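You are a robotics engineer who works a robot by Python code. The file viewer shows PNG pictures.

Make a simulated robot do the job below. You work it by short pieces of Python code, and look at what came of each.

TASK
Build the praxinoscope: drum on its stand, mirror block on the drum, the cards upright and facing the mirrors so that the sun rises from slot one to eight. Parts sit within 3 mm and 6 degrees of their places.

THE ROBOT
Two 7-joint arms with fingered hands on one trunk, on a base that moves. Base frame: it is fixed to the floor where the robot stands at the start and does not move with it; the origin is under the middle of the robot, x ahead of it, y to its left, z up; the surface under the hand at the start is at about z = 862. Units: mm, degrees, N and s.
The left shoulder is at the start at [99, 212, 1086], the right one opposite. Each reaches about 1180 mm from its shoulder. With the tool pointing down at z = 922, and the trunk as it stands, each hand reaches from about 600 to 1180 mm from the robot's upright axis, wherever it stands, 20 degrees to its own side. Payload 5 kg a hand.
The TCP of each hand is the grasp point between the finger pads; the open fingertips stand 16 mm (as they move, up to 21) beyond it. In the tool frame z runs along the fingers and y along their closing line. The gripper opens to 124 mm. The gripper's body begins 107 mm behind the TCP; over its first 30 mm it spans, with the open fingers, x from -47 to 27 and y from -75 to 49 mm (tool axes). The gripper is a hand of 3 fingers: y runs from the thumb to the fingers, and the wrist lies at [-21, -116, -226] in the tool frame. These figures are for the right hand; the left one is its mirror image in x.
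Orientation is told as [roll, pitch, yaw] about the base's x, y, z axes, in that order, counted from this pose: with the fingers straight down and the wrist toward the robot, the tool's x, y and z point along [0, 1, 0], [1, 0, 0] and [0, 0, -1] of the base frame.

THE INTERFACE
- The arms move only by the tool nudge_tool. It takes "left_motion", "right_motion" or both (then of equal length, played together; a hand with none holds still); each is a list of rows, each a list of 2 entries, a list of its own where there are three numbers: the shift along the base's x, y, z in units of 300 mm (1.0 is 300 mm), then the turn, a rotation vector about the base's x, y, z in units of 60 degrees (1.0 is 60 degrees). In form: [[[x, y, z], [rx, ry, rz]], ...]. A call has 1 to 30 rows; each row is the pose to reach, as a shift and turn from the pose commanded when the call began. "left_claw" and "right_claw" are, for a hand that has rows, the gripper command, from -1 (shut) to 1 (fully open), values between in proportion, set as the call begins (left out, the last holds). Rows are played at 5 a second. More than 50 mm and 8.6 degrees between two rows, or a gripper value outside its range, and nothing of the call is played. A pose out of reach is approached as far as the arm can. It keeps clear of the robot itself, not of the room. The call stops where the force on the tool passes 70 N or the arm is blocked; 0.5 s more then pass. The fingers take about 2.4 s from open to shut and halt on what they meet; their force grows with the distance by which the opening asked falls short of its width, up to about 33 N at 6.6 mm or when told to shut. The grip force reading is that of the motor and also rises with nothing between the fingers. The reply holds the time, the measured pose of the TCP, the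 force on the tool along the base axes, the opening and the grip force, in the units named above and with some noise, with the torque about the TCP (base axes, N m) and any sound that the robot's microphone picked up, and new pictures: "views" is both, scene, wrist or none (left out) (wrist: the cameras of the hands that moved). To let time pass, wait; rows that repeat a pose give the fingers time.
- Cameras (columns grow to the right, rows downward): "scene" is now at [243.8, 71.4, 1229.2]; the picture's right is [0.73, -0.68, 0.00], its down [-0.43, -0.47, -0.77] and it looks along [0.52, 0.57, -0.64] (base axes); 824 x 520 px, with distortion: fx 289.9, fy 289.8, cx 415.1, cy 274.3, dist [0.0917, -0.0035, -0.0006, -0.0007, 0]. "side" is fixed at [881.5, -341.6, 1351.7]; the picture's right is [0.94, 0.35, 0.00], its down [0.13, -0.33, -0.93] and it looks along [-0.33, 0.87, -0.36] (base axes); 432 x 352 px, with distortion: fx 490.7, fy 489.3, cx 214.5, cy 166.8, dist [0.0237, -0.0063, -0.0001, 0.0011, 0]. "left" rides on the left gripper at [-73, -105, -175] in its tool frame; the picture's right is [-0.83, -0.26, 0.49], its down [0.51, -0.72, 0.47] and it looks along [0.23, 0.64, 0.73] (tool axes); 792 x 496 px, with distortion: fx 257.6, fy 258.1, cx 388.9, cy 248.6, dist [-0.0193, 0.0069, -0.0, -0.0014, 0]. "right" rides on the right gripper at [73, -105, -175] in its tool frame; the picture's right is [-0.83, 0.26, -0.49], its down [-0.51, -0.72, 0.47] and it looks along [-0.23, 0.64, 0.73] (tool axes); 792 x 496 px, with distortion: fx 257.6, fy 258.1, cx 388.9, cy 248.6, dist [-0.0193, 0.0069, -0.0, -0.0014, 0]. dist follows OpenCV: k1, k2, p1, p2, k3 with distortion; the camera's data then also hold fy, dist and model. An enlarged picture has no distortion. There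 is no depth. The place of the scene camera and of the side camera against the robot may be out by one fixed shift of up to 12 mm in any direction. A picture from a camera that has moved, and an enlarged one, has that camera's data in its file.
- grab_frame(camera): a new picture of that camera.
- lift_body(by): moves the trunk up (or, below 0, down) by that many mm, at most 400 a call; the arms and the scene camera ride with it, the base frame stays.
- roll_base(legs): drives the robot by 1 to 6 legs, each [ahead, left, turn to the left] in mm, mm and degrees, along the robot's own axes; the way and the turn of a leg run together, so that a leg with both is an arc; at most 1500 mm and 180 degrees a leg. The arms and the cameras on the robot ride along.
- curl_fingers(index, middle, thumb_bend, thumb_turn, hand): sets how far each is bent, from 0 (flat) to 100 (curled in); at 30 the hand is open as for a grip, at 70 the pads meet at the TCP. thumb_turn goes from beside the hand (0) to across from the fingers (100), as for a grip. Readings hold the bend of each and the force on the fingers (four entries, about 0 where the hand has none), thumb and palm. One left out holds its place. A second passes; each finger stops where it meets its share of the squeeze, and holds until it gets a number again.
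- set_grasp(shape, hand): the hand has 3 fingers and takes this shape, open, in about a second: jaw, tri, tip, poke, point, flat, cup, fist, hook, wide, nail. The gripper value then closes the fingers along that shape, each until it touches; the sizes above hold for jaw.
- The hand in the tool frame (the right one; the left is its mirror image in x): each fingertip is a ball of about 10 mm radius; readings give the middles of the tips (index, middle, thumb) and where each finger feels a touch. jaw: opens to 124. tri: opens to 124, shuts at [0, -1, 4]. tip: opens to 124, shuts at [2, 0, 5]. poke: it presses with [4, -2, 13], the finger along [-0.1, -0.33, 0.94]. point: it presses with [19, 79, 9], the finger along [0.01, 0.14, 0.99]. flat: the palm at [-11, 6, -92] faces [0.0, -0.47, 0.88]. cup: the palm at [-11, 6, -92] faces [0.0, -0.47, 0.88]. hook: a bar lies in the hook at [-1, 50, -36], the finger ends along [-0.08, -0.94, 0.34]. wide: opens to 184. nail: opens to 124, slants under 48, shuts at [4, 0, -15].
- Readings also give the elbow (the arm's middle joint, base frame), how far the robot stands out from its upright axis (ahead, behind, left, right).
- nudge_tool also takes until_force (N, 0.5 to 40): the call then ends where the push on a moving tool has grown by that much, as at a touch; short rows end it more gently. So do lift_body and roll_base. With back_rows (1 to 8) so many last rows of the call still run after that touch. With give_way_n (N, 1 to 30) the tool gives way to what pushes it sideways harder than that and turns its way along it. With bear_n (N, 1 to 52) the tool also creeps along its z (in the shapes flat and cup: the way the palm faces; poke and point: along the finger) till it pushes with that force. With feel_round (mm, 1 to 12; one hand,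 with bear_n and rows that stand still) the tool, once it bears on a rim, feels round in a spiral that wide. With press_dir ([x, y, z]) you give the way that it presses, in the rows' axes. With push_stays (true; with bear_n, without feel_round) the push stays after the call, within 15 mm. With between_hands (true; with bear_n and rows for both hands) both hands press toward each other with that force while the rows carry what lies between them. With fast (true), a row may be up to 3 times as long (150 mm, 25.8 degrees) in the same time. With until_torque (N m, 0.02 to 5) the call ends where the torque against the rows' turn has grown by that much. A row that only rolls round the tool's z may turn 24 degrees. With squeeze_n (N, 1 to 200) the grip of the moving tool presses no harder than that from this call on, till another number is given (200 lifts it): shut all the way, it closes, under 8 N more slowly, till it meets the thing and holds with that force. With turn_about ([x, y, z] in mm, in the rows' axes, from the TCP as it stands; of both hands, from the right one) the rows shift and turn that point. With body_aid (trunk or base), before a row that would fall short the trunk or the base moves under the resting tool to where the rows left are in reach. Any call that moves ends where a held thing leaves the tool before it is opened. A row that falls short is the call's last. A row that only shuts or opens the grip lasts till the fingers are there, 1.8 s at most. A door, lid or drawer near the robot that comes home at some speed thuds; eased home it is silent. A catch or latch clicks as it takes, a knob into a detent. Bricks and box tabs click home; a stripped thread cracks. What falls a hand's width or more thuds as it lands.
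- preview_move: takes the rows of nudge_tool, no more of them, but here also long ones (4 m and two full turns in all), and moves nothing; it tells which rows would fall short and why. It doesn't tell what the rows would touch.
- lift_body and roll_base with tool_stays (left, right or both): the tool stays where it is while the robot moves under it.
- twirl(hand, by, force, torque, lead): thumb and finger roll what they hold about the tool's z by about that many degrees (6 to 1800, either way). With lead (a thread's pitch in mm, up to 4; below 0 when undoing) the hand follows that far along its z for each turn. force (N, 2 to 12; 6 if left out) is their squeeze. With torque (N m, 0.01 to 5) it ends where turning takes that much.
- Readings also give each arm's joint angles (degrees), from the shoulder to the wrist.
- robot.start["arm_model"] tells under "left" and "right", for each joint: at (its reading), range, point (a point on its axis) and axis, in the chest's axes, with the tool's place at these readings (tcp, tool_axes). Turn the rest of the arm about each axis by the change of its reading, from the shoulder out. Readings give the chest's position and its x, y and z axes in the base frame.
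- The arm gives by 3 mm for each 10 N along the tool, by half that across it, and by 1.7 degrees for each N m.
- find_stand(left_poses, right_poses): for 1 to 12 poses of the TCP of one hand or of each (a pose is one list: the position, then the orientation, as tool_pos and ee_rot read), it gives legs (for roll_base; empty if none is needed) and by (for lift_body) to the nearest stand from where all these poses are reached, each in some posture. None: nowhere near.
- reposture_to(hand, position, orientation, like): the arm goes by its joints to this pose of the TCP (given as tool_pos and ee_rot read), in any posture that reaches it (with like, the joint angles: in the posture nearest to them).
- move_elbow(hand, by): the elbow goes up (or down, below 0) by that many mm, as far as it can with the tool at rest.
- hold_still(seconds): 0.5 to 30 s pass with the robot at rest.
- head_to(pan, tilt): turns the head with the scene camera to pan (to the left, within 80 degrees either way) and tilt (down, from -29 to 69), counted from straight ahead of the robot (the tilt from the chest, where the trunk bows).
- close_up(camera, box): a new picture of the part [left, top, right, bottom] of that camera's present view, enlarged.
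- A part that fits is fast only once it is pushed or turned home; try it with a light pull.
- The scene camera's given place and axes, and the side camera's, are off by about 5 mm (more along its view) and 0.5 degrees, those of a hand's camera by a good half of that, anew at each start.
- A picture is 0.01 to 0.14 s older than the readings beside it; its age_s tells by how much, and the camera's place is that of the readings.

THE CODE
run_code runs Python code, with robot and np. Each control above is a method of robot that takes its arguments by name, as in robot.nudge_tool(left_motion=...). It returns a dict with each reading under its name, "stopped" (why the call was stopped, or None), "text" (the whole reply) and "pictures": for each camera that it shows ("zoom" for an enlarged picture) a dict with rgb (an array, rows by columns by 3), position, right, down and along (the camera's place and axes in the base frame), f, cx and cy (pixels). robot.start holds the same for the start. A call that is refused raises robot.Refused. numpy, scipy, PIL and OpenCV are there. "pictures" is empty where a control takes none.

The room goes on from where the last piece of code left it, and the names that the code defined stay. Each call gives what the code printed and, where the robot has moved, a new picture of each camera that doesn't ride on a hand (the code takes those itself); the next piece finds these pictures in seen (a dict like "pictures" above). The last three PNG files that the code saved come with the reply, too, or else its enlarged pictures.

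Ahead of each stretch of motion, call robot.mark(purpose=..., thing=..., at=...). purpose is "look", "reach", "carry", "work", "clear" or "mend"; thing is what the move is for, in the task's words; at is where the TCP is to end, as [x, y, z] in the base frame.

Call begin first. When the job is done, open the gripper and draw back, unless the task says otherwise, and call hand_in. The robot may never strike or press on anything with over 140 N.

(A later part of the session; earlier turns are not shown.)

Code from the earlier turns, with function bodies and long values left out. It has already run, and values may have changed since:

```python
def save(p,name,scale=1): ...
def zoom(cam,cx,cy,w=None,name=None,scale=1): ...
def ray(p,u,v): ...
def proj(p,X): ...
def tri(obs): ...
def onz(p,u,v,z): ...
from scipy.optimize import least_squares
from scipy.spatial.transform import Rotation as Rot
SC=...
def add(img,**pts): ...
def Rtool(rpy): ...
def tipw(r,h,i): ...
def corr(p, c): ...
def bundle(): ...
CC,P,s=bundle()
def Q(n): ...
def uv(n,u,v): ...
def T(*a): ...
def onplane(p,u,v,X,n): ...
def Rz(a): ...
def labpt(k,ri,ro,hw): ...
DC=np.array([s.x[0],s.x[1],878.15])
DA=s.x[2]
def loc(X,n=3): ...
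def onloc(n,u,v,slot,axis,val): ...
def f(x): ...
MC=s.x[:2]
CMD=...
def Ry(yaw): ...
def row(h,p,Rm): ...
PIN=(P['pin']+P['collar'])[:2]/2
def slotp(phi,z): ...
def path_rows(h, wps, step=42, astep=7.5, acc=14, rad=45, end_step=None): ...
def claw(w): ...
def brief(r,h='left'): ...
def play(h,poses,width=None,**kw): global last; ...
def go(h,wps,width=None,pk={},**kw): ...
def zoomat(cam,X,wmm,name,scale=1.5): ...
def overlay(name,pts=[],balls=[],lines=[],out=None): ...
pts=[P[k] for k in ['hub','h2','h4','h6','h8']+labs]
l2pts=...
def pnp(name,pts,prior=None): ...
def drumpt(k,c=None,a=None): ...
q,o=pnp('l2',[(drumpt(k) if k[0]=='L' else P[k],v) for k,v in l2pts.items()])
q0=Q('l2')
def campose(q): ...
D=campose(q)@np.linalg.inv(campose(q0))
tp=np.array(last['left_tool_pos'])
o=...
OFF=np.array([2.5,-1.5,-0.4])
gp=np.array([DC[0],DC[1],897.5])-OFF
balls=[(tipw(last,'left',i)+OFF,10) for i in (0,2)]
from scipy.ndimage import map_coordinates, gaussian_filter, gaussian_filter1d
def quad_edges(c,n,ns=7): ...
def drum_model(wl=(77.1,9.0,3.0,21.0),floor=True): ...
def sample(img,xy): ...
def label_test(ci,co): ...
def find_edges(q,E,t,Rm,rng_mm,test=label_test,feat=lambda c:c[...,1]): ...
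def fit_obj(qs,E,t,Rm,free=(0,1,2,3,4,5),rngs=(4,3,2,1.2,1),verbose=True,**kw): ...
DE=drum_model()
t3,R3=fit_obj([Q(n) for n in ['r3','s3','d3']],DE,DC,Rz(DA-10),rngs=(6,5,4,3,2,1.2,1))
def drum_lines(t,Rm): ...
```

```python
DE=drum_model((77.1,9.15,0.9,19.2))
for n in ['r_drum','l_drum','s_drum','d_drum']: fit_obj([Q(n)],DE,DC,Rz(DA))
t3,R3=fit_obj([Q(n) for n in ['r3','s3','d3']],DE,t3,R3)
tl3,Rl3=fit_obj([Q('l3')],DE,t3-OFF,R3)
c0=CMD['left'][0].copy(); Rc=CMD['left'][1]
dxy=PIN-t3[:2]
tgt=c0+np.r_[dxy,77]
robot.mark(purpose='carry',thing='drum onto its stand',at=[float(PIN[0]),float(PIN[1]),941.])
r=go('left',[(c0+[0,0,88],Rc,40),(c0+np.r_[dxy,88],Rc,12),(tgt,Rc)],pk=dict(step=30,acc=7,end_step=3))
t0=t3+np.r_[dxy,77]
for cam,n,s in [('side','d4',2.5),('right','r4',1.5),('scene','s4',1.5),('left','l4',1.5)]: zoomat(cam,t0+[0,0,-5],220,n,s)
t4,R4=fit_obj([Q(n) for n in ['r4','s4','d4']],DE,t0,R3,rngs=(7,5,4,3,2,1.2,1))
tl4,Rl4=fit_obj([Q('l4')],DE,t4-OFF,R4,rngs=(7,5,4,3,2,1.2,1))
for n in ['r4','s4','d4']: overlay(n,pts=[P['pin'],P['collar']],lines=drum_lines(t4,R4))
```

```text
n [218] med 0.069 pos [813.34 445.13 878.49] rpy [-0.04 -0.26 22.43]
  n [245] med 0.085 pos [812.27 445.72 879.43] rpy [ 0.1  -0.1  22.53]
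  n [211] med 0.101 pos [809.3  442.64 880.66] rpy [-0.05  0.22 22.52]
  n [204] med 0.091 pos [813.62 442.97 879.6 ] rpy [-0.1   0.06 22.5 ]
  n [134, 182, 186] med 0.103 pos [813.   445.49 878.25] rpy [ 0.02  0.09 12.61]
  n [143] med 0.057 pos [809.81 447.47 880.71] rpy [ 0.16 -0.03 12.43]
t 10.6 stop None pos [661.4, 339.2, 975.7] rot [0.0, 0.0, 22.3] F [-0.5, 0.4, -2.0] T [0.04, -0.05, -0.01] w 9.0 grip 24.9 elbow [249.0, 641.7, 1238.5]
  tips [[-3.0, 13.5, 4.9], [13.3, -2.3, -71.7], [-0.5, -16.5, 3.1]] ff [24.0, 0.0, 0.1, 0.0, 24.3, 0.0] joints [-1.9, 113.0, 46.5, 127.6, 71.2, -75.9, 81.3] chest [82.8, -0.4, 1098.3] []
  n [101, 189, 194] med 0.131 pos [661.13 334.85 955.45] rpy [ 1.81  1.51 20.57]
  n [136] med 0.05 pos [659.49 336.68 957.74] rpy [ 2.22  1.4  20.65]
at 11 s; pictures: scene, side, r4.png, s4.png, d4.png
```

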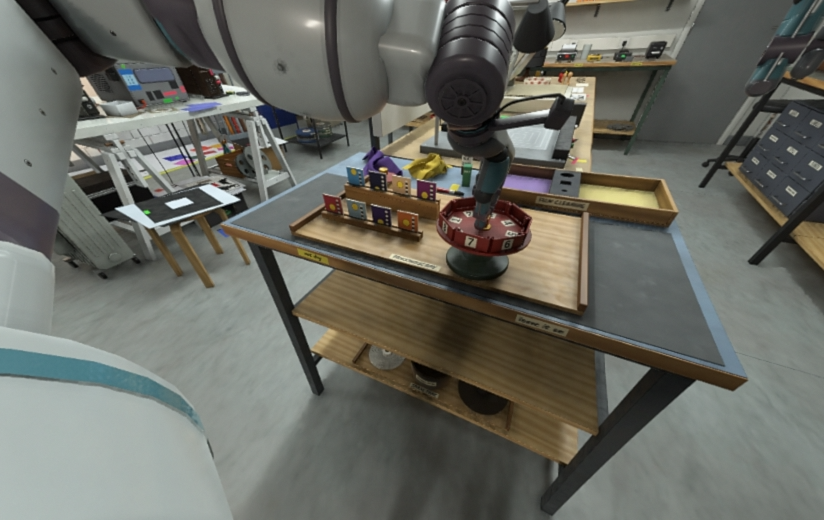

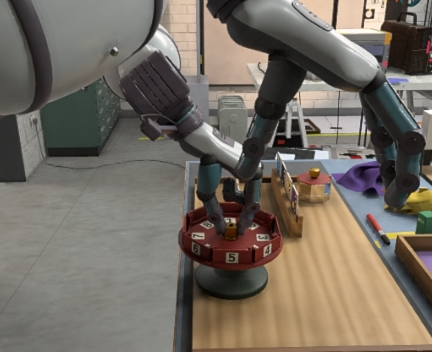

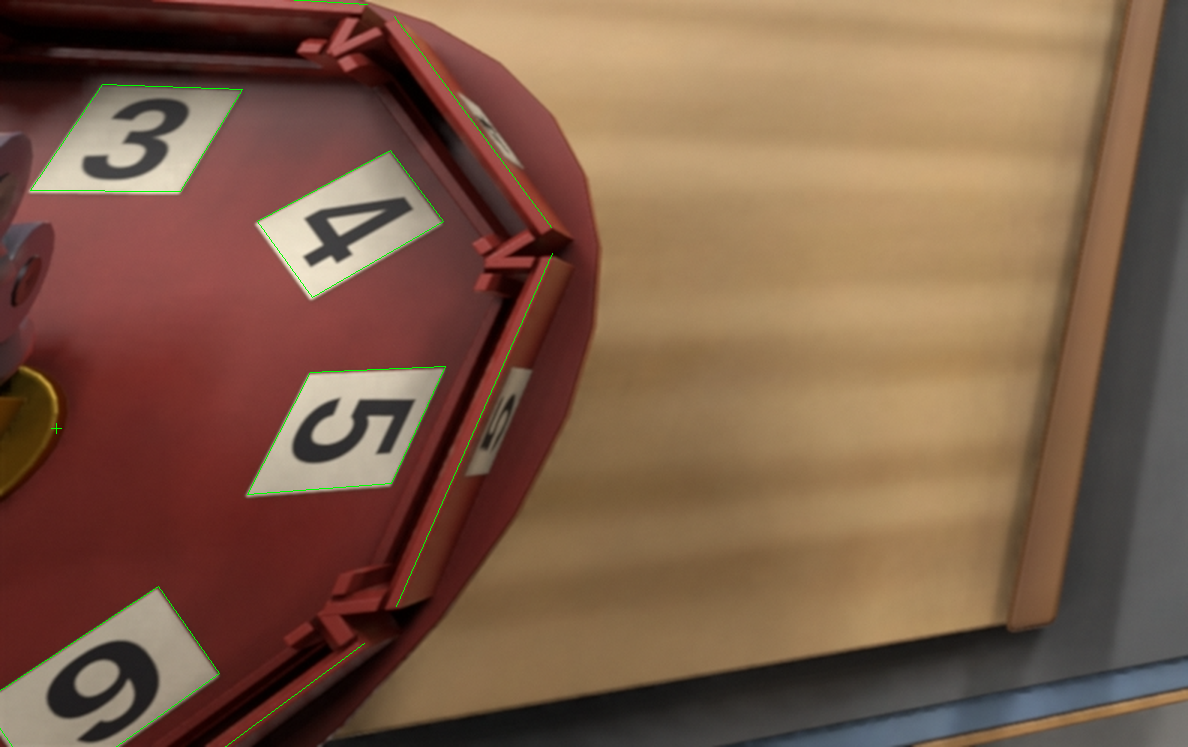

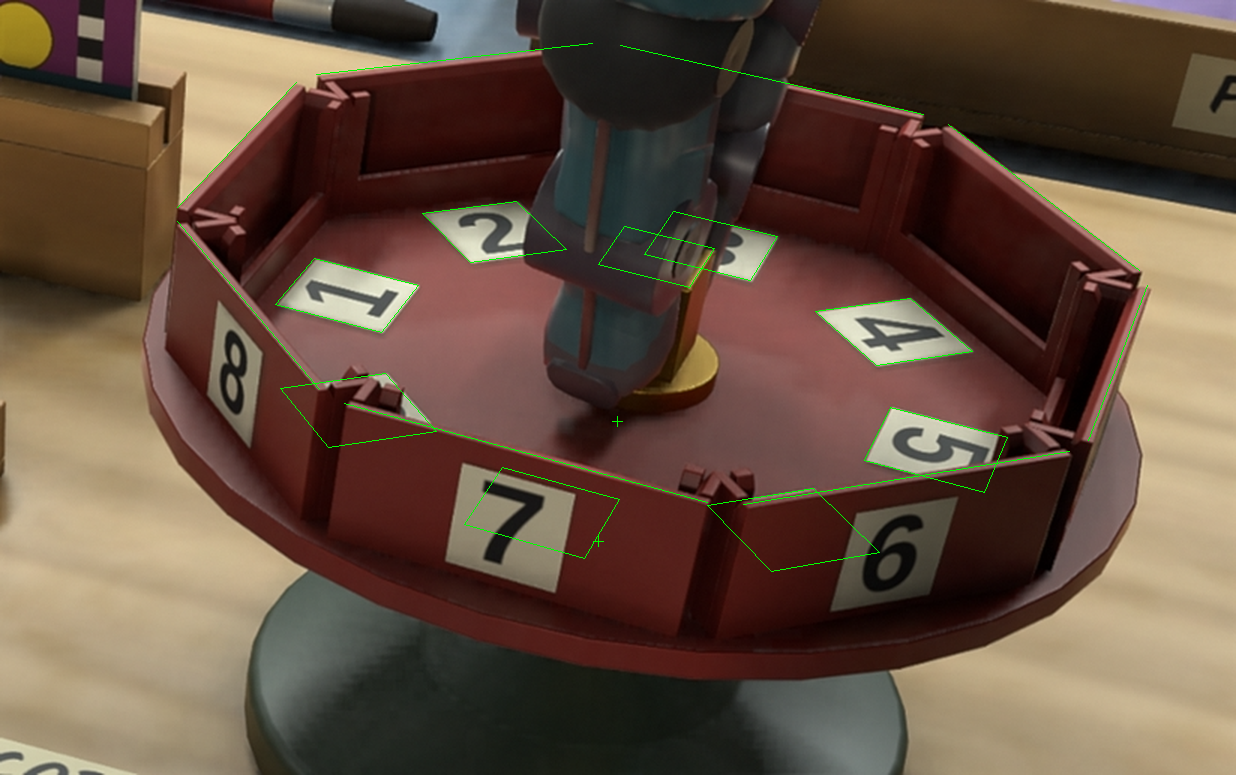

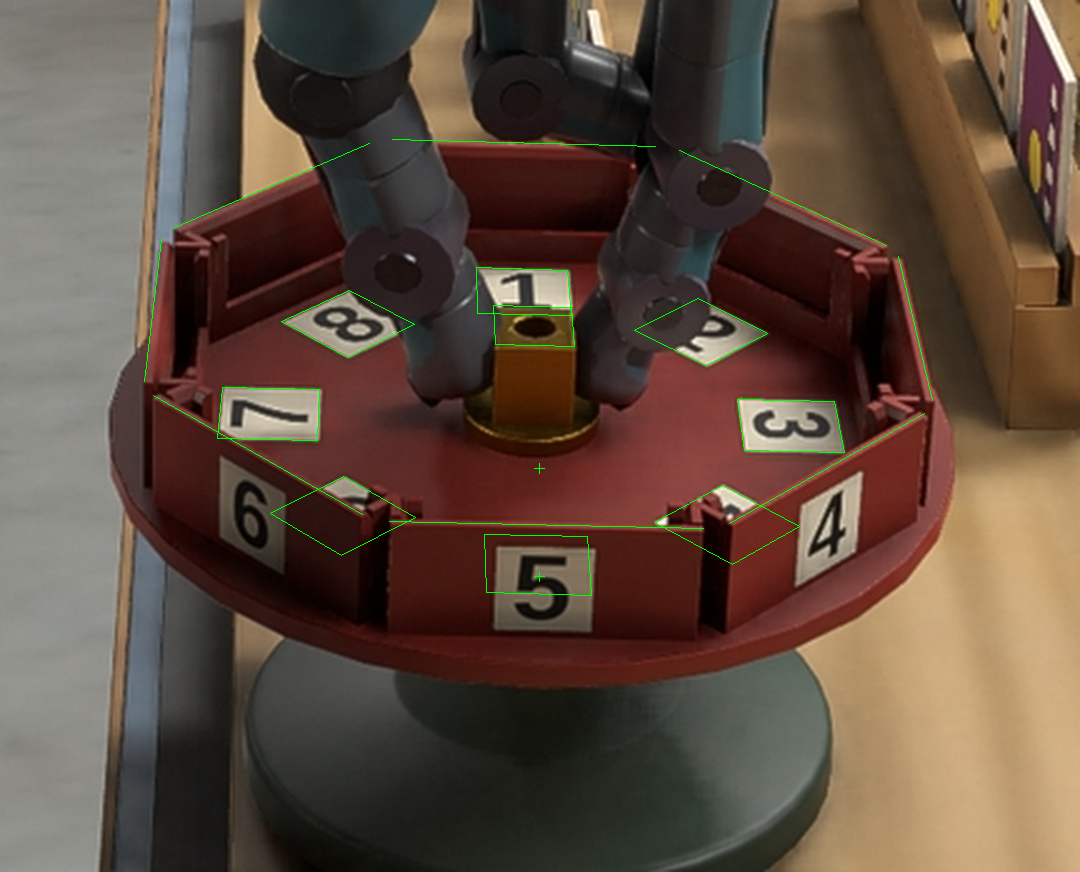

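```python
def cmd_for(h,t_now,R_now,t_want,R_want):
    # pose to command so that the held thing goes from its measured pose to the wanted one
    p,Rm=CMD[h]; dR=R_want@R_now.T
    return np.array(t_want)+dR@(p+OFF-t_now)-OFF, dR@Rm
yaw4=Rot.from_matrix(R4).as_euler('xyz',degrees=True)[2]
pw,Rw=cmd_for('left',t4,R4,np.r_[PIN,948.6],Rz(yaw4))
r=go('left',[(pw,Rw)],pk=dict(step=5,acc=3,end_step=2))
t0=np.r_[PIN,948.6]
for cam,n,s in [('side','d5',2.5),('right','r5',1.5),('scene','s5',1.5)]: zoomat(cam,t0+[0,0,-5],220,n,s)
t5,R5=fit_obj([Q(n) for n in ['r5','s5','d5']],DE,t0,Rz(yaw4))
fit_obj([Q(n) for n in ['r5','d5']],DE,t5,R5); fit_obj([Q(n) for n in ['s5','d5']],DE,t5,R5)
print(PIN)
circ=lambda c,r,z:[np.r_[c[:2]+r*np.array([np.cos(a),np.sin(a)]),z] for a in np.linspace(0,2*np.pi,60)]
for n in ['s5','d5']: overlay(n,pts=[P['purR'],[725.79,510.6,917.76],[725.65,510.87,873.62]],lines=[circ(PIN,62.3,873.8),circ(PIN,62.3,881)])
```

```text
t 11.7 stop None pos [662.0, 339.6, 970.0] rot [-1.9, -1.6, 22.3] F [-0.2, -0.7, -2.3] T [0.02, 0.02, 0.03] w 9.0 grip 24.8 elbow [240.3, 649.0, 1220.9]
  tips [[-3.0, 13.5, 4.9], [13.3, -2.3, -71.7], [-0.5, -16.5, 3.1]] ff [24.0, 0.0, 0.0, 0.1, 24.3, 0.1] joints [-3.1, 110.9, 47.2, 128.7, 68.3, -74.8, 82.4] chest [83.0, -0.4, 1097.8] []
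  n [105, 195, 203] med 0.157 pos [663.49 335.89 949.23] rpy [-0.17 -0.02 20.53]
  n [105, 203] med 0.136 pos [663.4  336.23 949.04] rpy [-0.1  -0.02 20.48]
  n [193, 204] med 0.089 pos [663.64 335.81 949.21] rpy [-0.18 -0.03 20.51]
[662.78 337.15]
at 12 s; pictures: scene, side, r5.png, s5.png, d5.png
```

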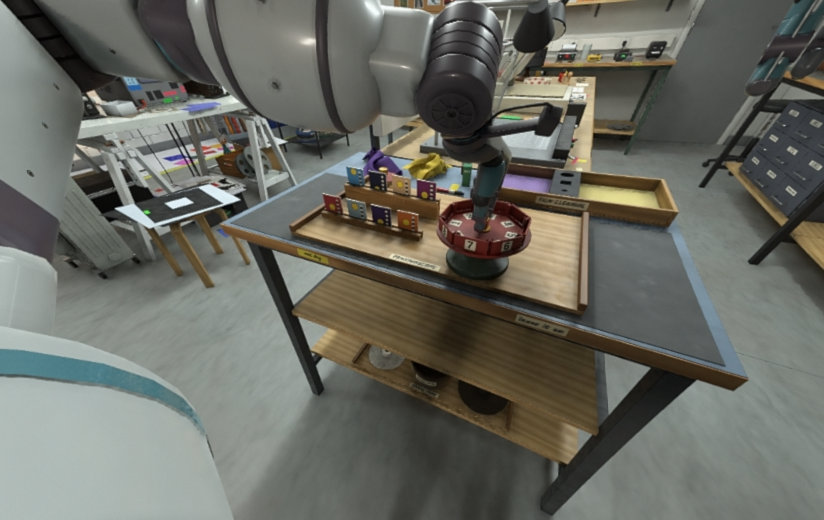

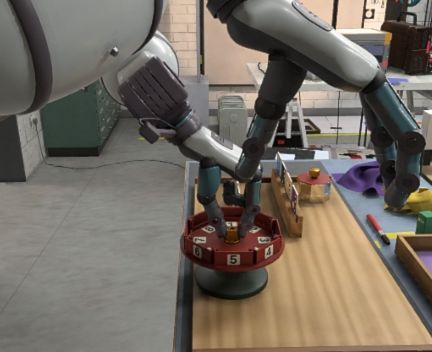

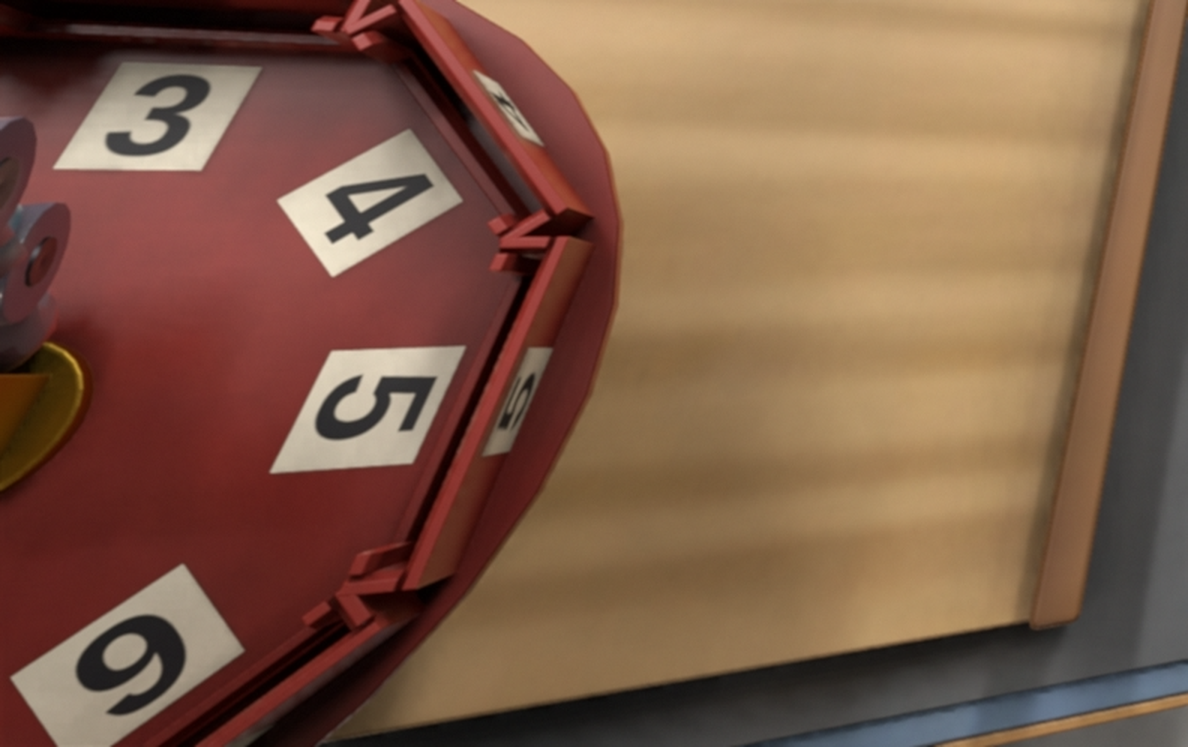

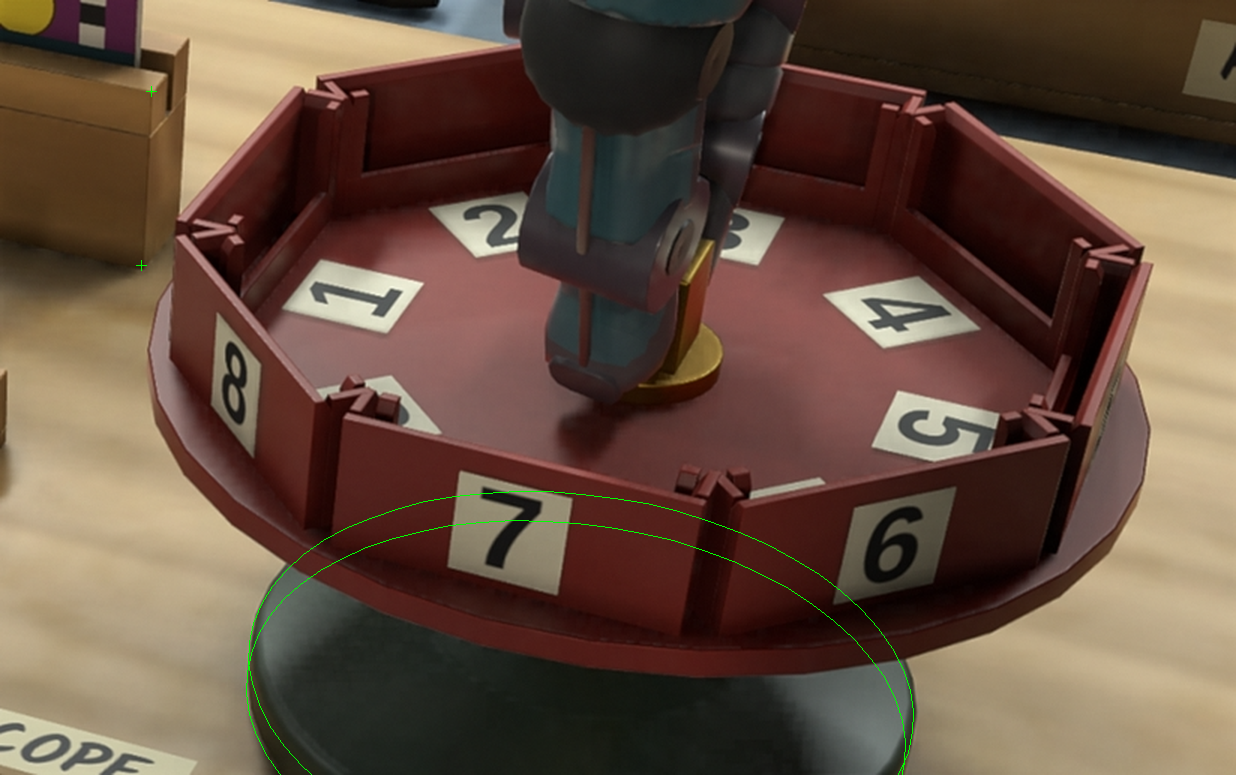

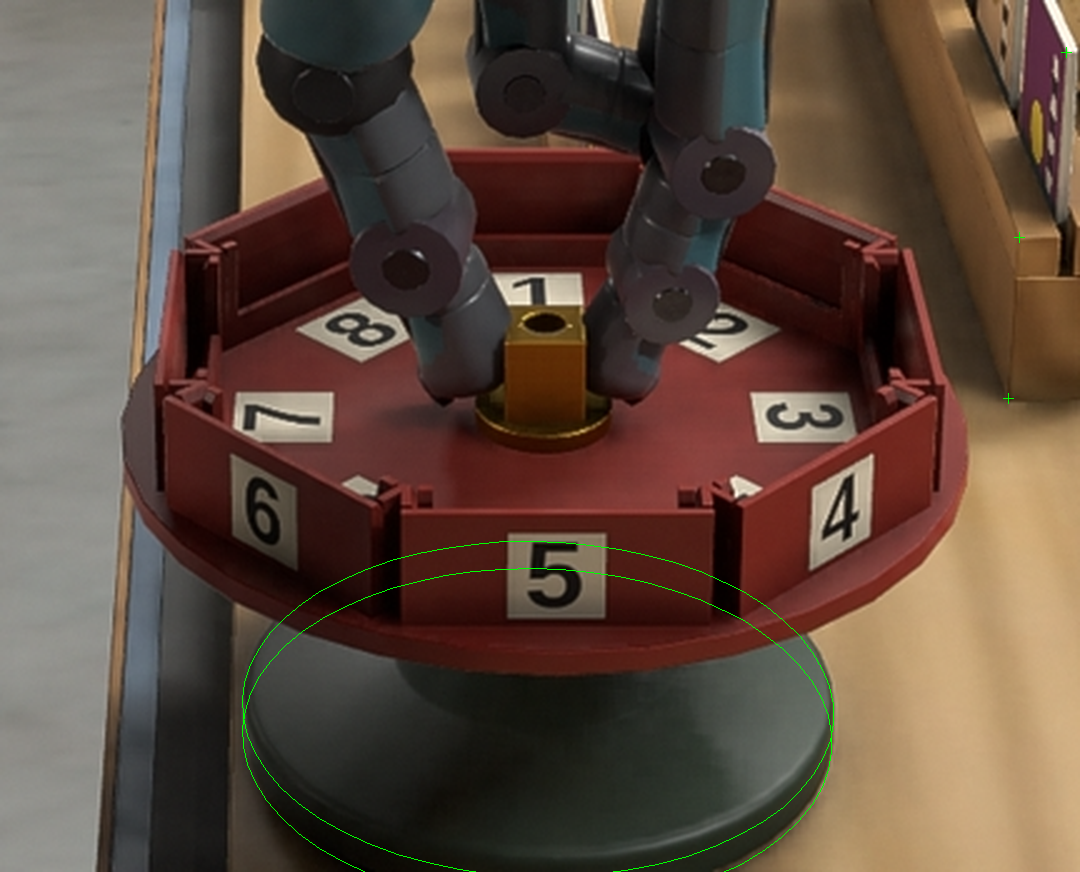

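```python
p,Rm=CMD['left']; p=p+[-0.7,1.1,0]
rows=[(p+[0,0,-z],Rm) for z in [1,3,5.5,9,13,17,21,24,26,27.5,29,30]]
r=play('left',rows,until_force=6)
print(r['text'][:200])
t0=np.r_[PIN,r['left_tool_pos'][2]-970+949.2]
for cam,n,s in [('side','d6',2.5),('right','r6',1.5),('scene','s6',1.5)]: zoomat(cam,t0+[0,0,-5],220,n,s)
t6,R6=fit_obj([Q(n) for n in ['r6','s6','d6']],DE,t0,Rz(yaw4))
import os
for n in ['r6','s6']: os.remove(n+'.png')
```

```text
t 14.3 stop None pos [661.1, 341.9, 941.7] rot [-2.0, -1.6, 22.3] F [1.4, -1.2, 4.5] T [-0.06, -0.02, -0.04] w 9.0 grip 24.5 elbow [244.1, 648.3, 1215.2]
  tips [[-3.0, 13.5, 4.9], [13.3, -2.3, -71.7], [0.5, -15.7, 3.3]] ff [25.4, 0.1, 0.0, 0.1, 24.5, 0.0] joints [-4.8, 110.5, 45.6, 129.5, 65.0, -73.1, 84.1] chest [82.5, -0.7, 1097.9] []
clock: 14.3
left_tool_pos: [661.1, 341.9, 941.7]
left_ee_rot: [-2.0, -1.6, 22.3]
left_wrist_force: [1.4, -1.2, 4.5]
left_torque: [-0.06, -0.02, -0.04]
left_gripper_width: 9.0
left_grip_force: 24.5
lef
  n [112, 201, 198] med 0.092 pos [662.8  337.45 923.53] rpy [-0.04 -0.01 19.2 ]
at 14 s; pictures: scene, side, d6.png
```

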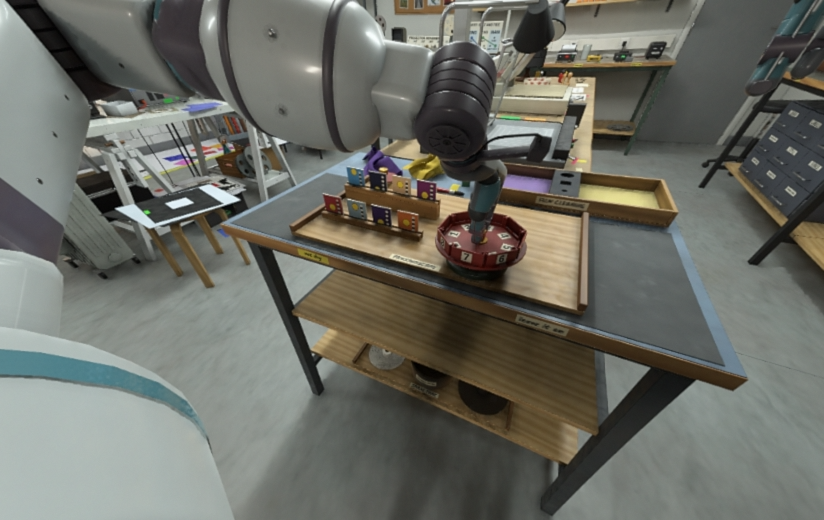

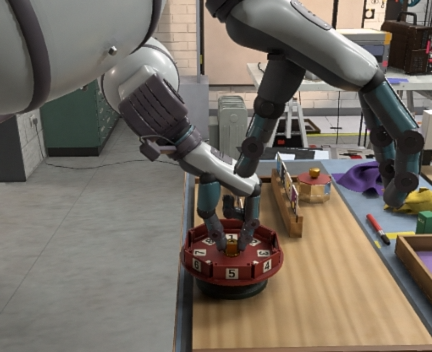

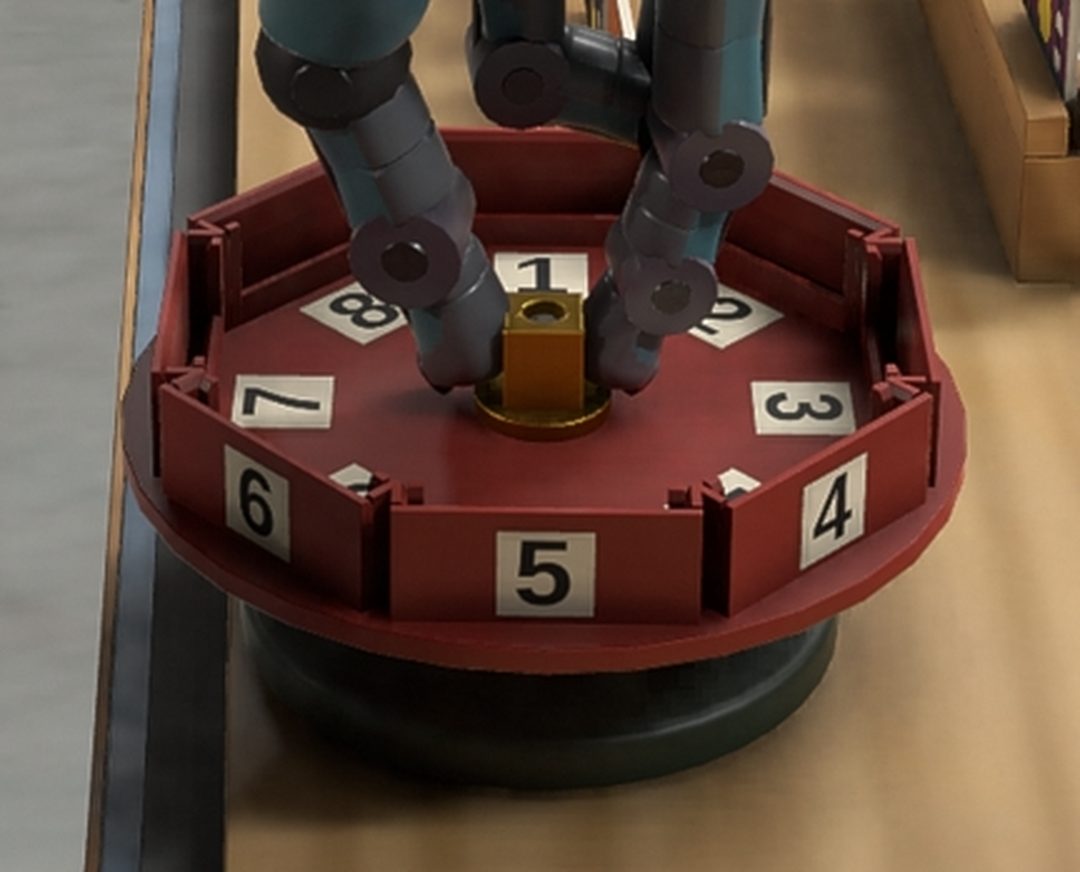

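```python
p,Rm=CMD['left']
robot.mark(purpose='clear',thing='drum',at=[float(PIN[0]),float(PIN[1]),1020.])
r=play('left',[(p+[0,0,1.5],Rm),(p+[0,0,2.2],Rm),(p+[0,0,2.5],Rm)],width=40)
robot.mark(purpose='reach',thing='mirror block',at=[float(MC[0]),float(MC[1]),940.])
Ym=22.4
mg=np.r_[MC,0]-Ry(Ym)@[3.5,1.0,0]   # TCP so that the knob lies between thumb and both fingers
r=go('left',[(np.r_[p[:2],1040],Ry(Ym),55),(np.r_[mg[:2]-OFF[:2],1040],Ry(Ym),30),(np.r_[mg[:2]-OFF[:2],1005],Ry(Ym))])
r=robot.set_grasp(shape='jaw',hand='left'); last=r; brief(r)
for cam,n,s in [('side','d7',2.5),('right','r7',1.5),('scene','s7',1.5)]: zoomat(cam,t6+[0,0,0],220,n,s)
t7,R7=fit_obj([Q(n) for n in ['r7','s7','d7']],DE,t6,R6,rngs=(6,4,3,2,1.2,1))
for n in ['r7','s7']: os.remove(n+'.png')
zoomat('left',np.r_[MC,925]-OFF,200,'l7',1.5)
zoomat('side',np.r_[MC,965],230,'d7m',2.5); overlay('d7m',balls=[(tipw(last,'left',i)+OFF,10) for i in range(3)])
```

```text
t 15.4 stop None pos [660.3, 343.2, 941.3] rot [-1.9, -1.6, 22.3] F [-0.1, -0.8, 0.7] T [-0.01, 0.02, 0.01] w 27.7 grip 0.1 elbow [243.8, 649.5, 1215.9]
  tips [[-1.9, 22.8, 5.2], [12.8, -3.0, -68.1], [0.5, -24.2, 2.1]] ff [0.1, 0.0, 0.0, 0.1, 0.0, 0.0] joints [-4.8, 110.4, 45.5, 129.6, 65.1, -73.2, 84.1] chest [82.7, -0.5, 1097.8] []
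t 19.1 stop None pos [732.1, 718.7, 1006.2] rot [-0.1, -0.4, 22.3] F [-0.2, -0.3, 0.6] T [-0.02, 0.02, 0.01] w 40.9 grip 0.1 elbow [178.8, 678.7, 1154.1]
  tips [[-1.0, 30.5, 5.0], [13.5, -4.7, -57.2], [0.1, -31.1, 2.5]] ff [0.1, 0.0, 0.1, 0.0, 0.0, 0.0] joints [2.9, 99.6, 42.5, 86.3, 81.1, -65.4, 27.4] chest [83.6, -0.5, 1094.9] []
t 20.0 stop None pos [732.3, 719.1, 1006.1] rot [-0.1, -0.4, 22.3] F [0.8, -0.8, -0.4] T [-0.02, 0.01, -0.01] w 115.4 grip 0.0 elbow [178.8, 678.7, 1154.1]
  tips [[-8.1, 70.8, 3.9], [16.3, 63.2, 4.9], [-0.4, -71.9, 1.8]] ff [0.1, 0.0, 0.0, 0.1, 0.1, 0.0] joints [2.8, 99.7, 42.5, 86.2, 81.2, -65.4, 27.4] chest [83.7, -0.4, 1094.9] []
  n [112, 222, 218] med 0.116 pos [662.67 337.58 923.52] rpy [-0.05 -0.02 19.17]
at 20 s; pictures: scene, side, d7.png, l7.png, d7m.png
```

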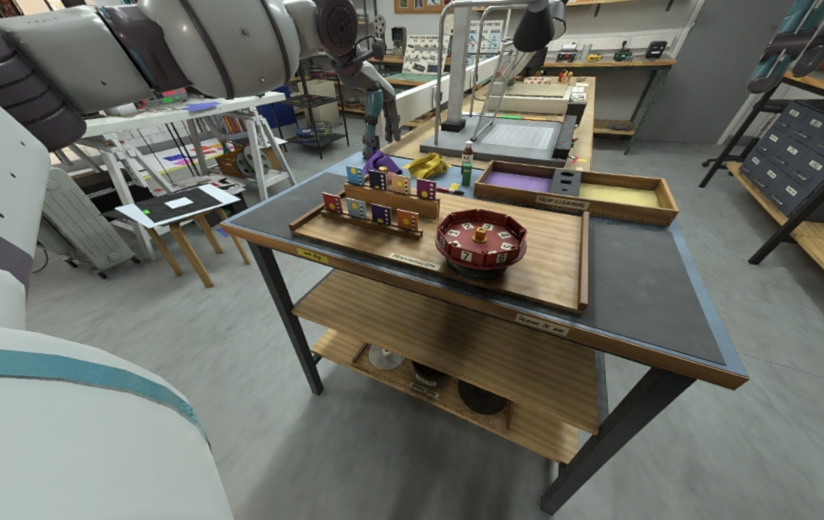

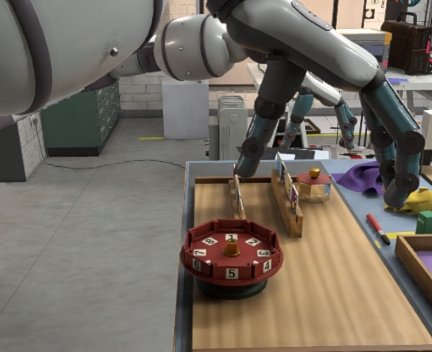

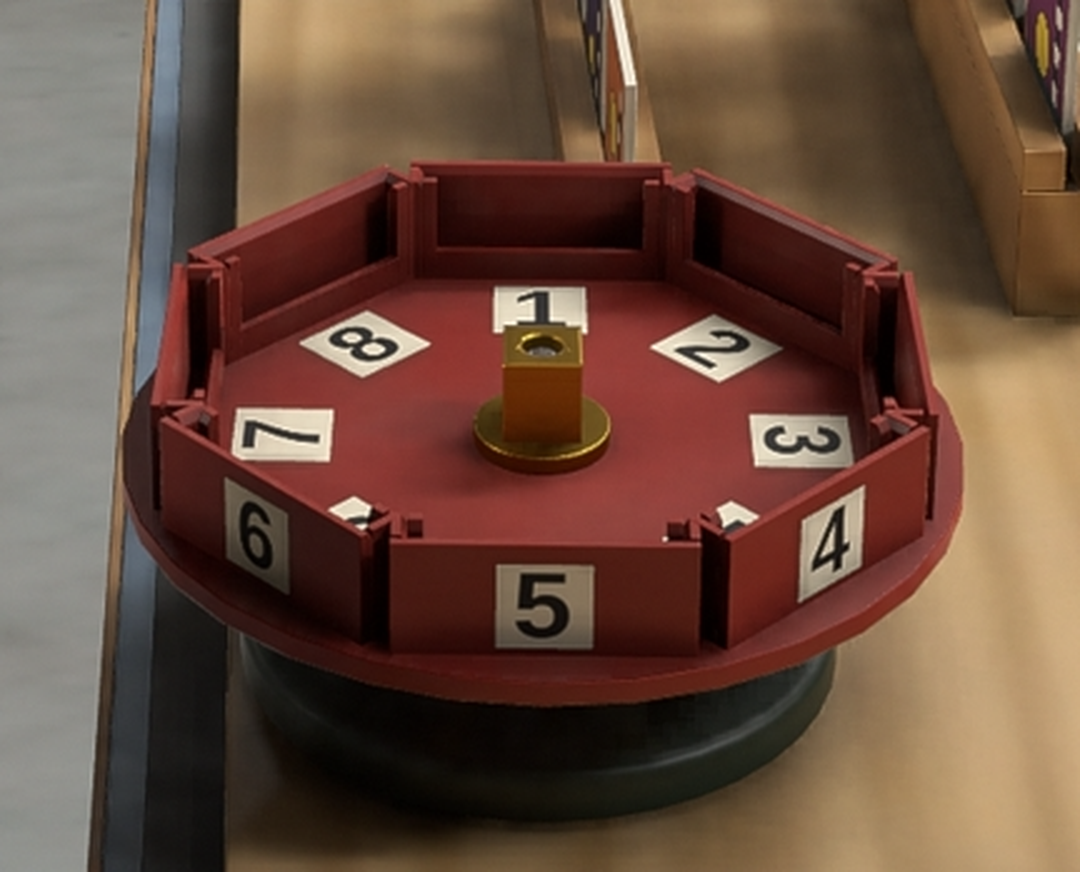

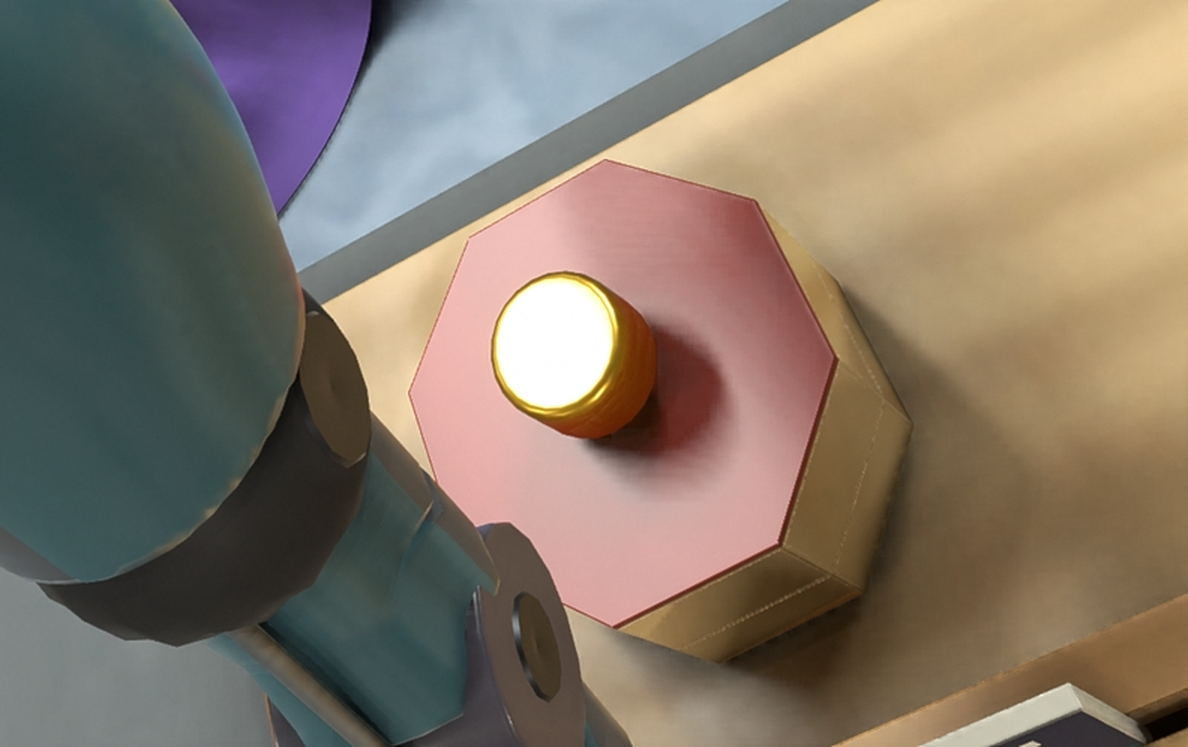

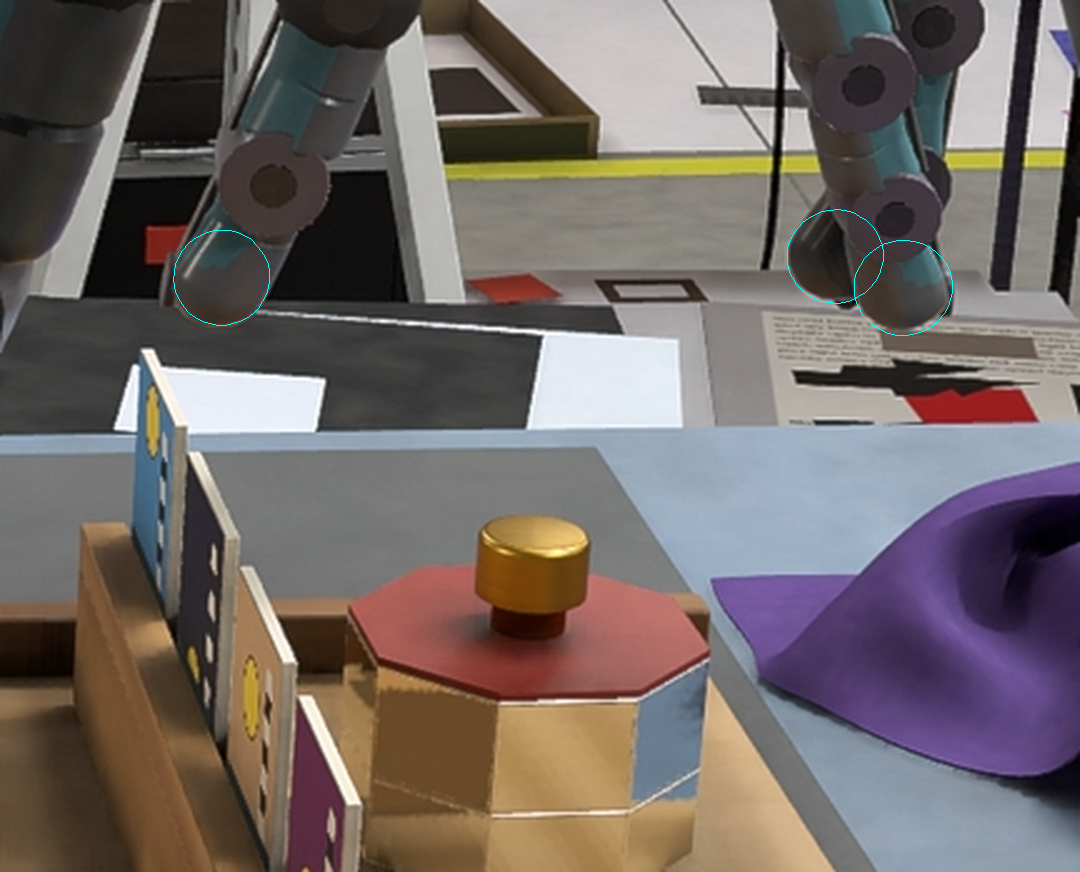

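```python
mo7=[(605,159),(755,200),(835,358),(779,543),(613,627),(409,393),(468,237)]
def octfit(n,pp,x0,Rr=39.1):
    q=Q(n); s=SC[n]; U=(np.array(pp,float)+.5)/s-.5
    ks=[np.round((np.degrees(np.arctan2(*(onz(q,*u,x0[2])[:2]-x0[:2])[::-1]))-x0[3]-22.5)/45) for u in U]
    f=lambda x:(proj(q,[x[:3]+Rz(x[3]+22.5+45*k)@[Rr,0,0] for k in ks])-U).ravel()*s
    o=least_squares(f,x0); return o.x,np.std(o.fun)
print(octfit('l7',mo7,np.r_[MC,920.4,24]))
print(octfit('d7m',[(710,653),(636,693),(500,695),(379,660),(348,607),(420,566)],np.r_[MC,920.4,24]))
print('knob',onz(*uv('l7',556,345),942.5),onz(*uv('l7',556,345),944.5))
print('card corner',P['navR'],onz(*uv('l7',1083,711),962.5),onz(*uv('l7',1083,711),964.5))
print('bottom corners',[onz(*uv('l7',u,v),875)[:2]-MC for u,v in [(912,424),(862,594),(720,662)]])
# the same for the drum pictures: what the left camera says minus the fixed cameras
print(tl3-t3,tl4-t4)
```

```text
(array([730.27, 720.99, 922.46,  24.1 ]), np.float64(0.7694625135077254))
(array([732.87, 722.6 , 920.03,  23.99]), np.float64(1.3616932553220993))
knob [730.27 721.53 942.5 ] [729.69 720.59 944.5 ]
card corner [681.66 644.98 962.54] [678.85 644.62 962.5 ] [678.68 644.29 964.5 ]
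bottom corners [array([ -1.65, -39.31]), array([-30.09, -28.24]), array([-41.56,  -1.96])]
[-3.19  1.98  2.46] [-1.64  1.83  2.28]
at 20 s; pictures: none, as the robot has not moved
```

```python
p,Rm=CMD['left']; p2=p+[-1.2,-2.8,0]
zs=[1003,999.5,995.5,990.5,984.5,977,968,958,949.5,944,941,940]
rows=[(np.r_[(p+(p2-p)*min(1,(i+1)/5))[:2],z],Rm) for i,z in enumerate(zs)]
r=play('left',rows,width=40)
zoomat('left',np.r_[MC,930]-OFF,200,'l8a',1.5)
print('mirror in tool frame',Rtool(r['left_ee_rot']).T@(np.array([730.3,721.0,935.5])-r['left_tool_pos']))
zoomat('side',np.r_[MC,935],200,'d8a',2.5)
```

```text
t 22.8 stop None pos [730.8, 716.9, 942.0] rot [-0.1, -0.4, 22.3] F [-0.1, 0.8, 0.0] T [0.0, -0.04, 0.01] w 39.2 grip 0.2 elbow [173.0, 686.0, 1140.3]
  tips [[-8.0, 29.1, 4.8], [16.3, 29.8, 4.9], [-0.2, -31.2, 4.4]] ff [0.0, 0.0, 0.0, 0.0, 0.0, 0.0] joints [0.2, 97.5, 39.5, 88.6, 78.4, -60.0, 29.9] chest [83.6, -0.4, 1094.9] []
mirror in tool frame [3.99 1.05 6.5 ]
at 23 s; pictures: scene, side, l8a.png, d8a.png
```

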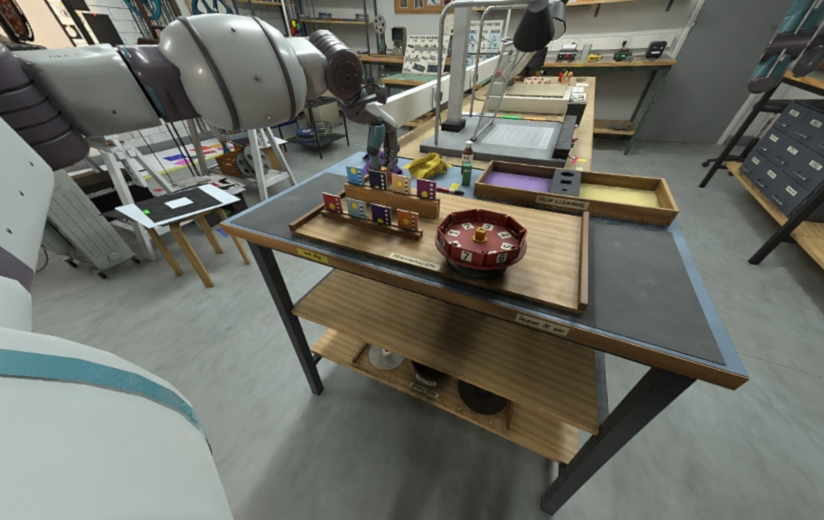

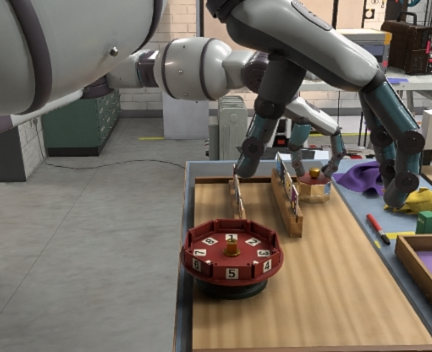

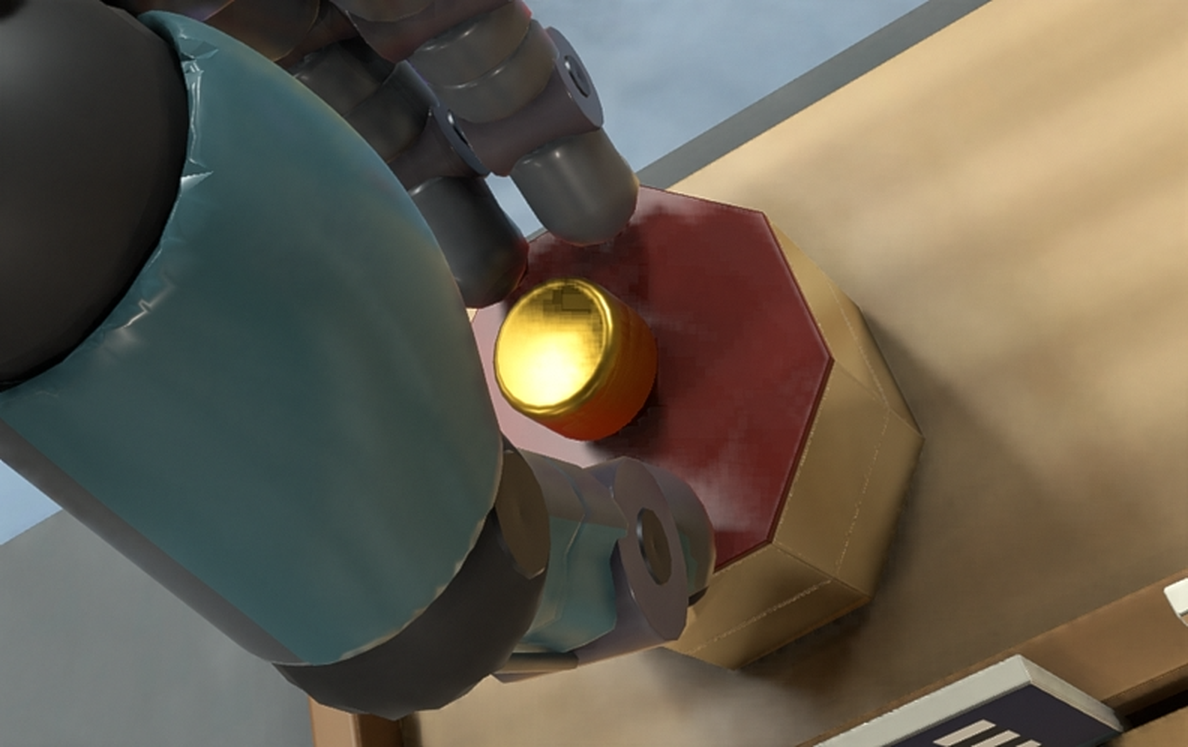

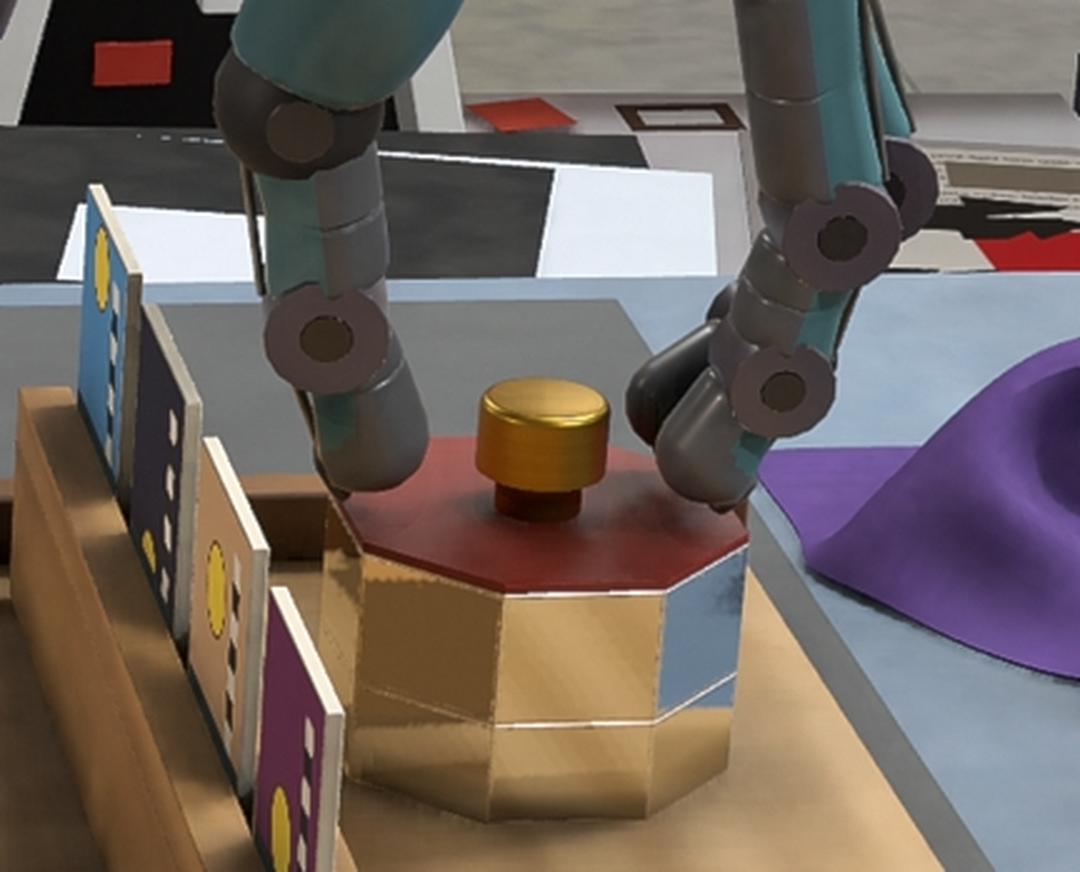

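```python
p,Rm=CMD['left']
r=play('left',[(p+[0,0,-1.5],Rm),(p+[0,0,-1.8],Rm)]+[(p+[0,0,-1.8],Rm)]*3,width=0,squeeze_n=22)
zoomat('left',np.r_[MC,930]-OFF,200,'l8',1.5)
zoomat('side',np.r_[MC,925],200,'d8',2.5)
```

```text
t 24.3 stop None pos [731.2, 717.4, 939.5] rot [-0.1, -0.4, 22.3] F [0.0, 0.1, 0.5] T [-0.03, -0.03, 0.02] w 15.7 grip 14.5 elbow [173.3, 684.0, 1136.1]
  tips [[-8.7, 17.1, 5.2], [15.6, 16.0, 5.1], [-0.1, -19.2, 2.5]] ff [4.7, 1.8, 0.1, 0.1, 7.6, 0.0] joints [0.2, 97.5, 39.4, 88.7, 78.2, -59.9, 30.0] chest [83.7, -0.3, 1094.9] []
at 24 s; pictures: scene, side, l8.png, d8.png
```

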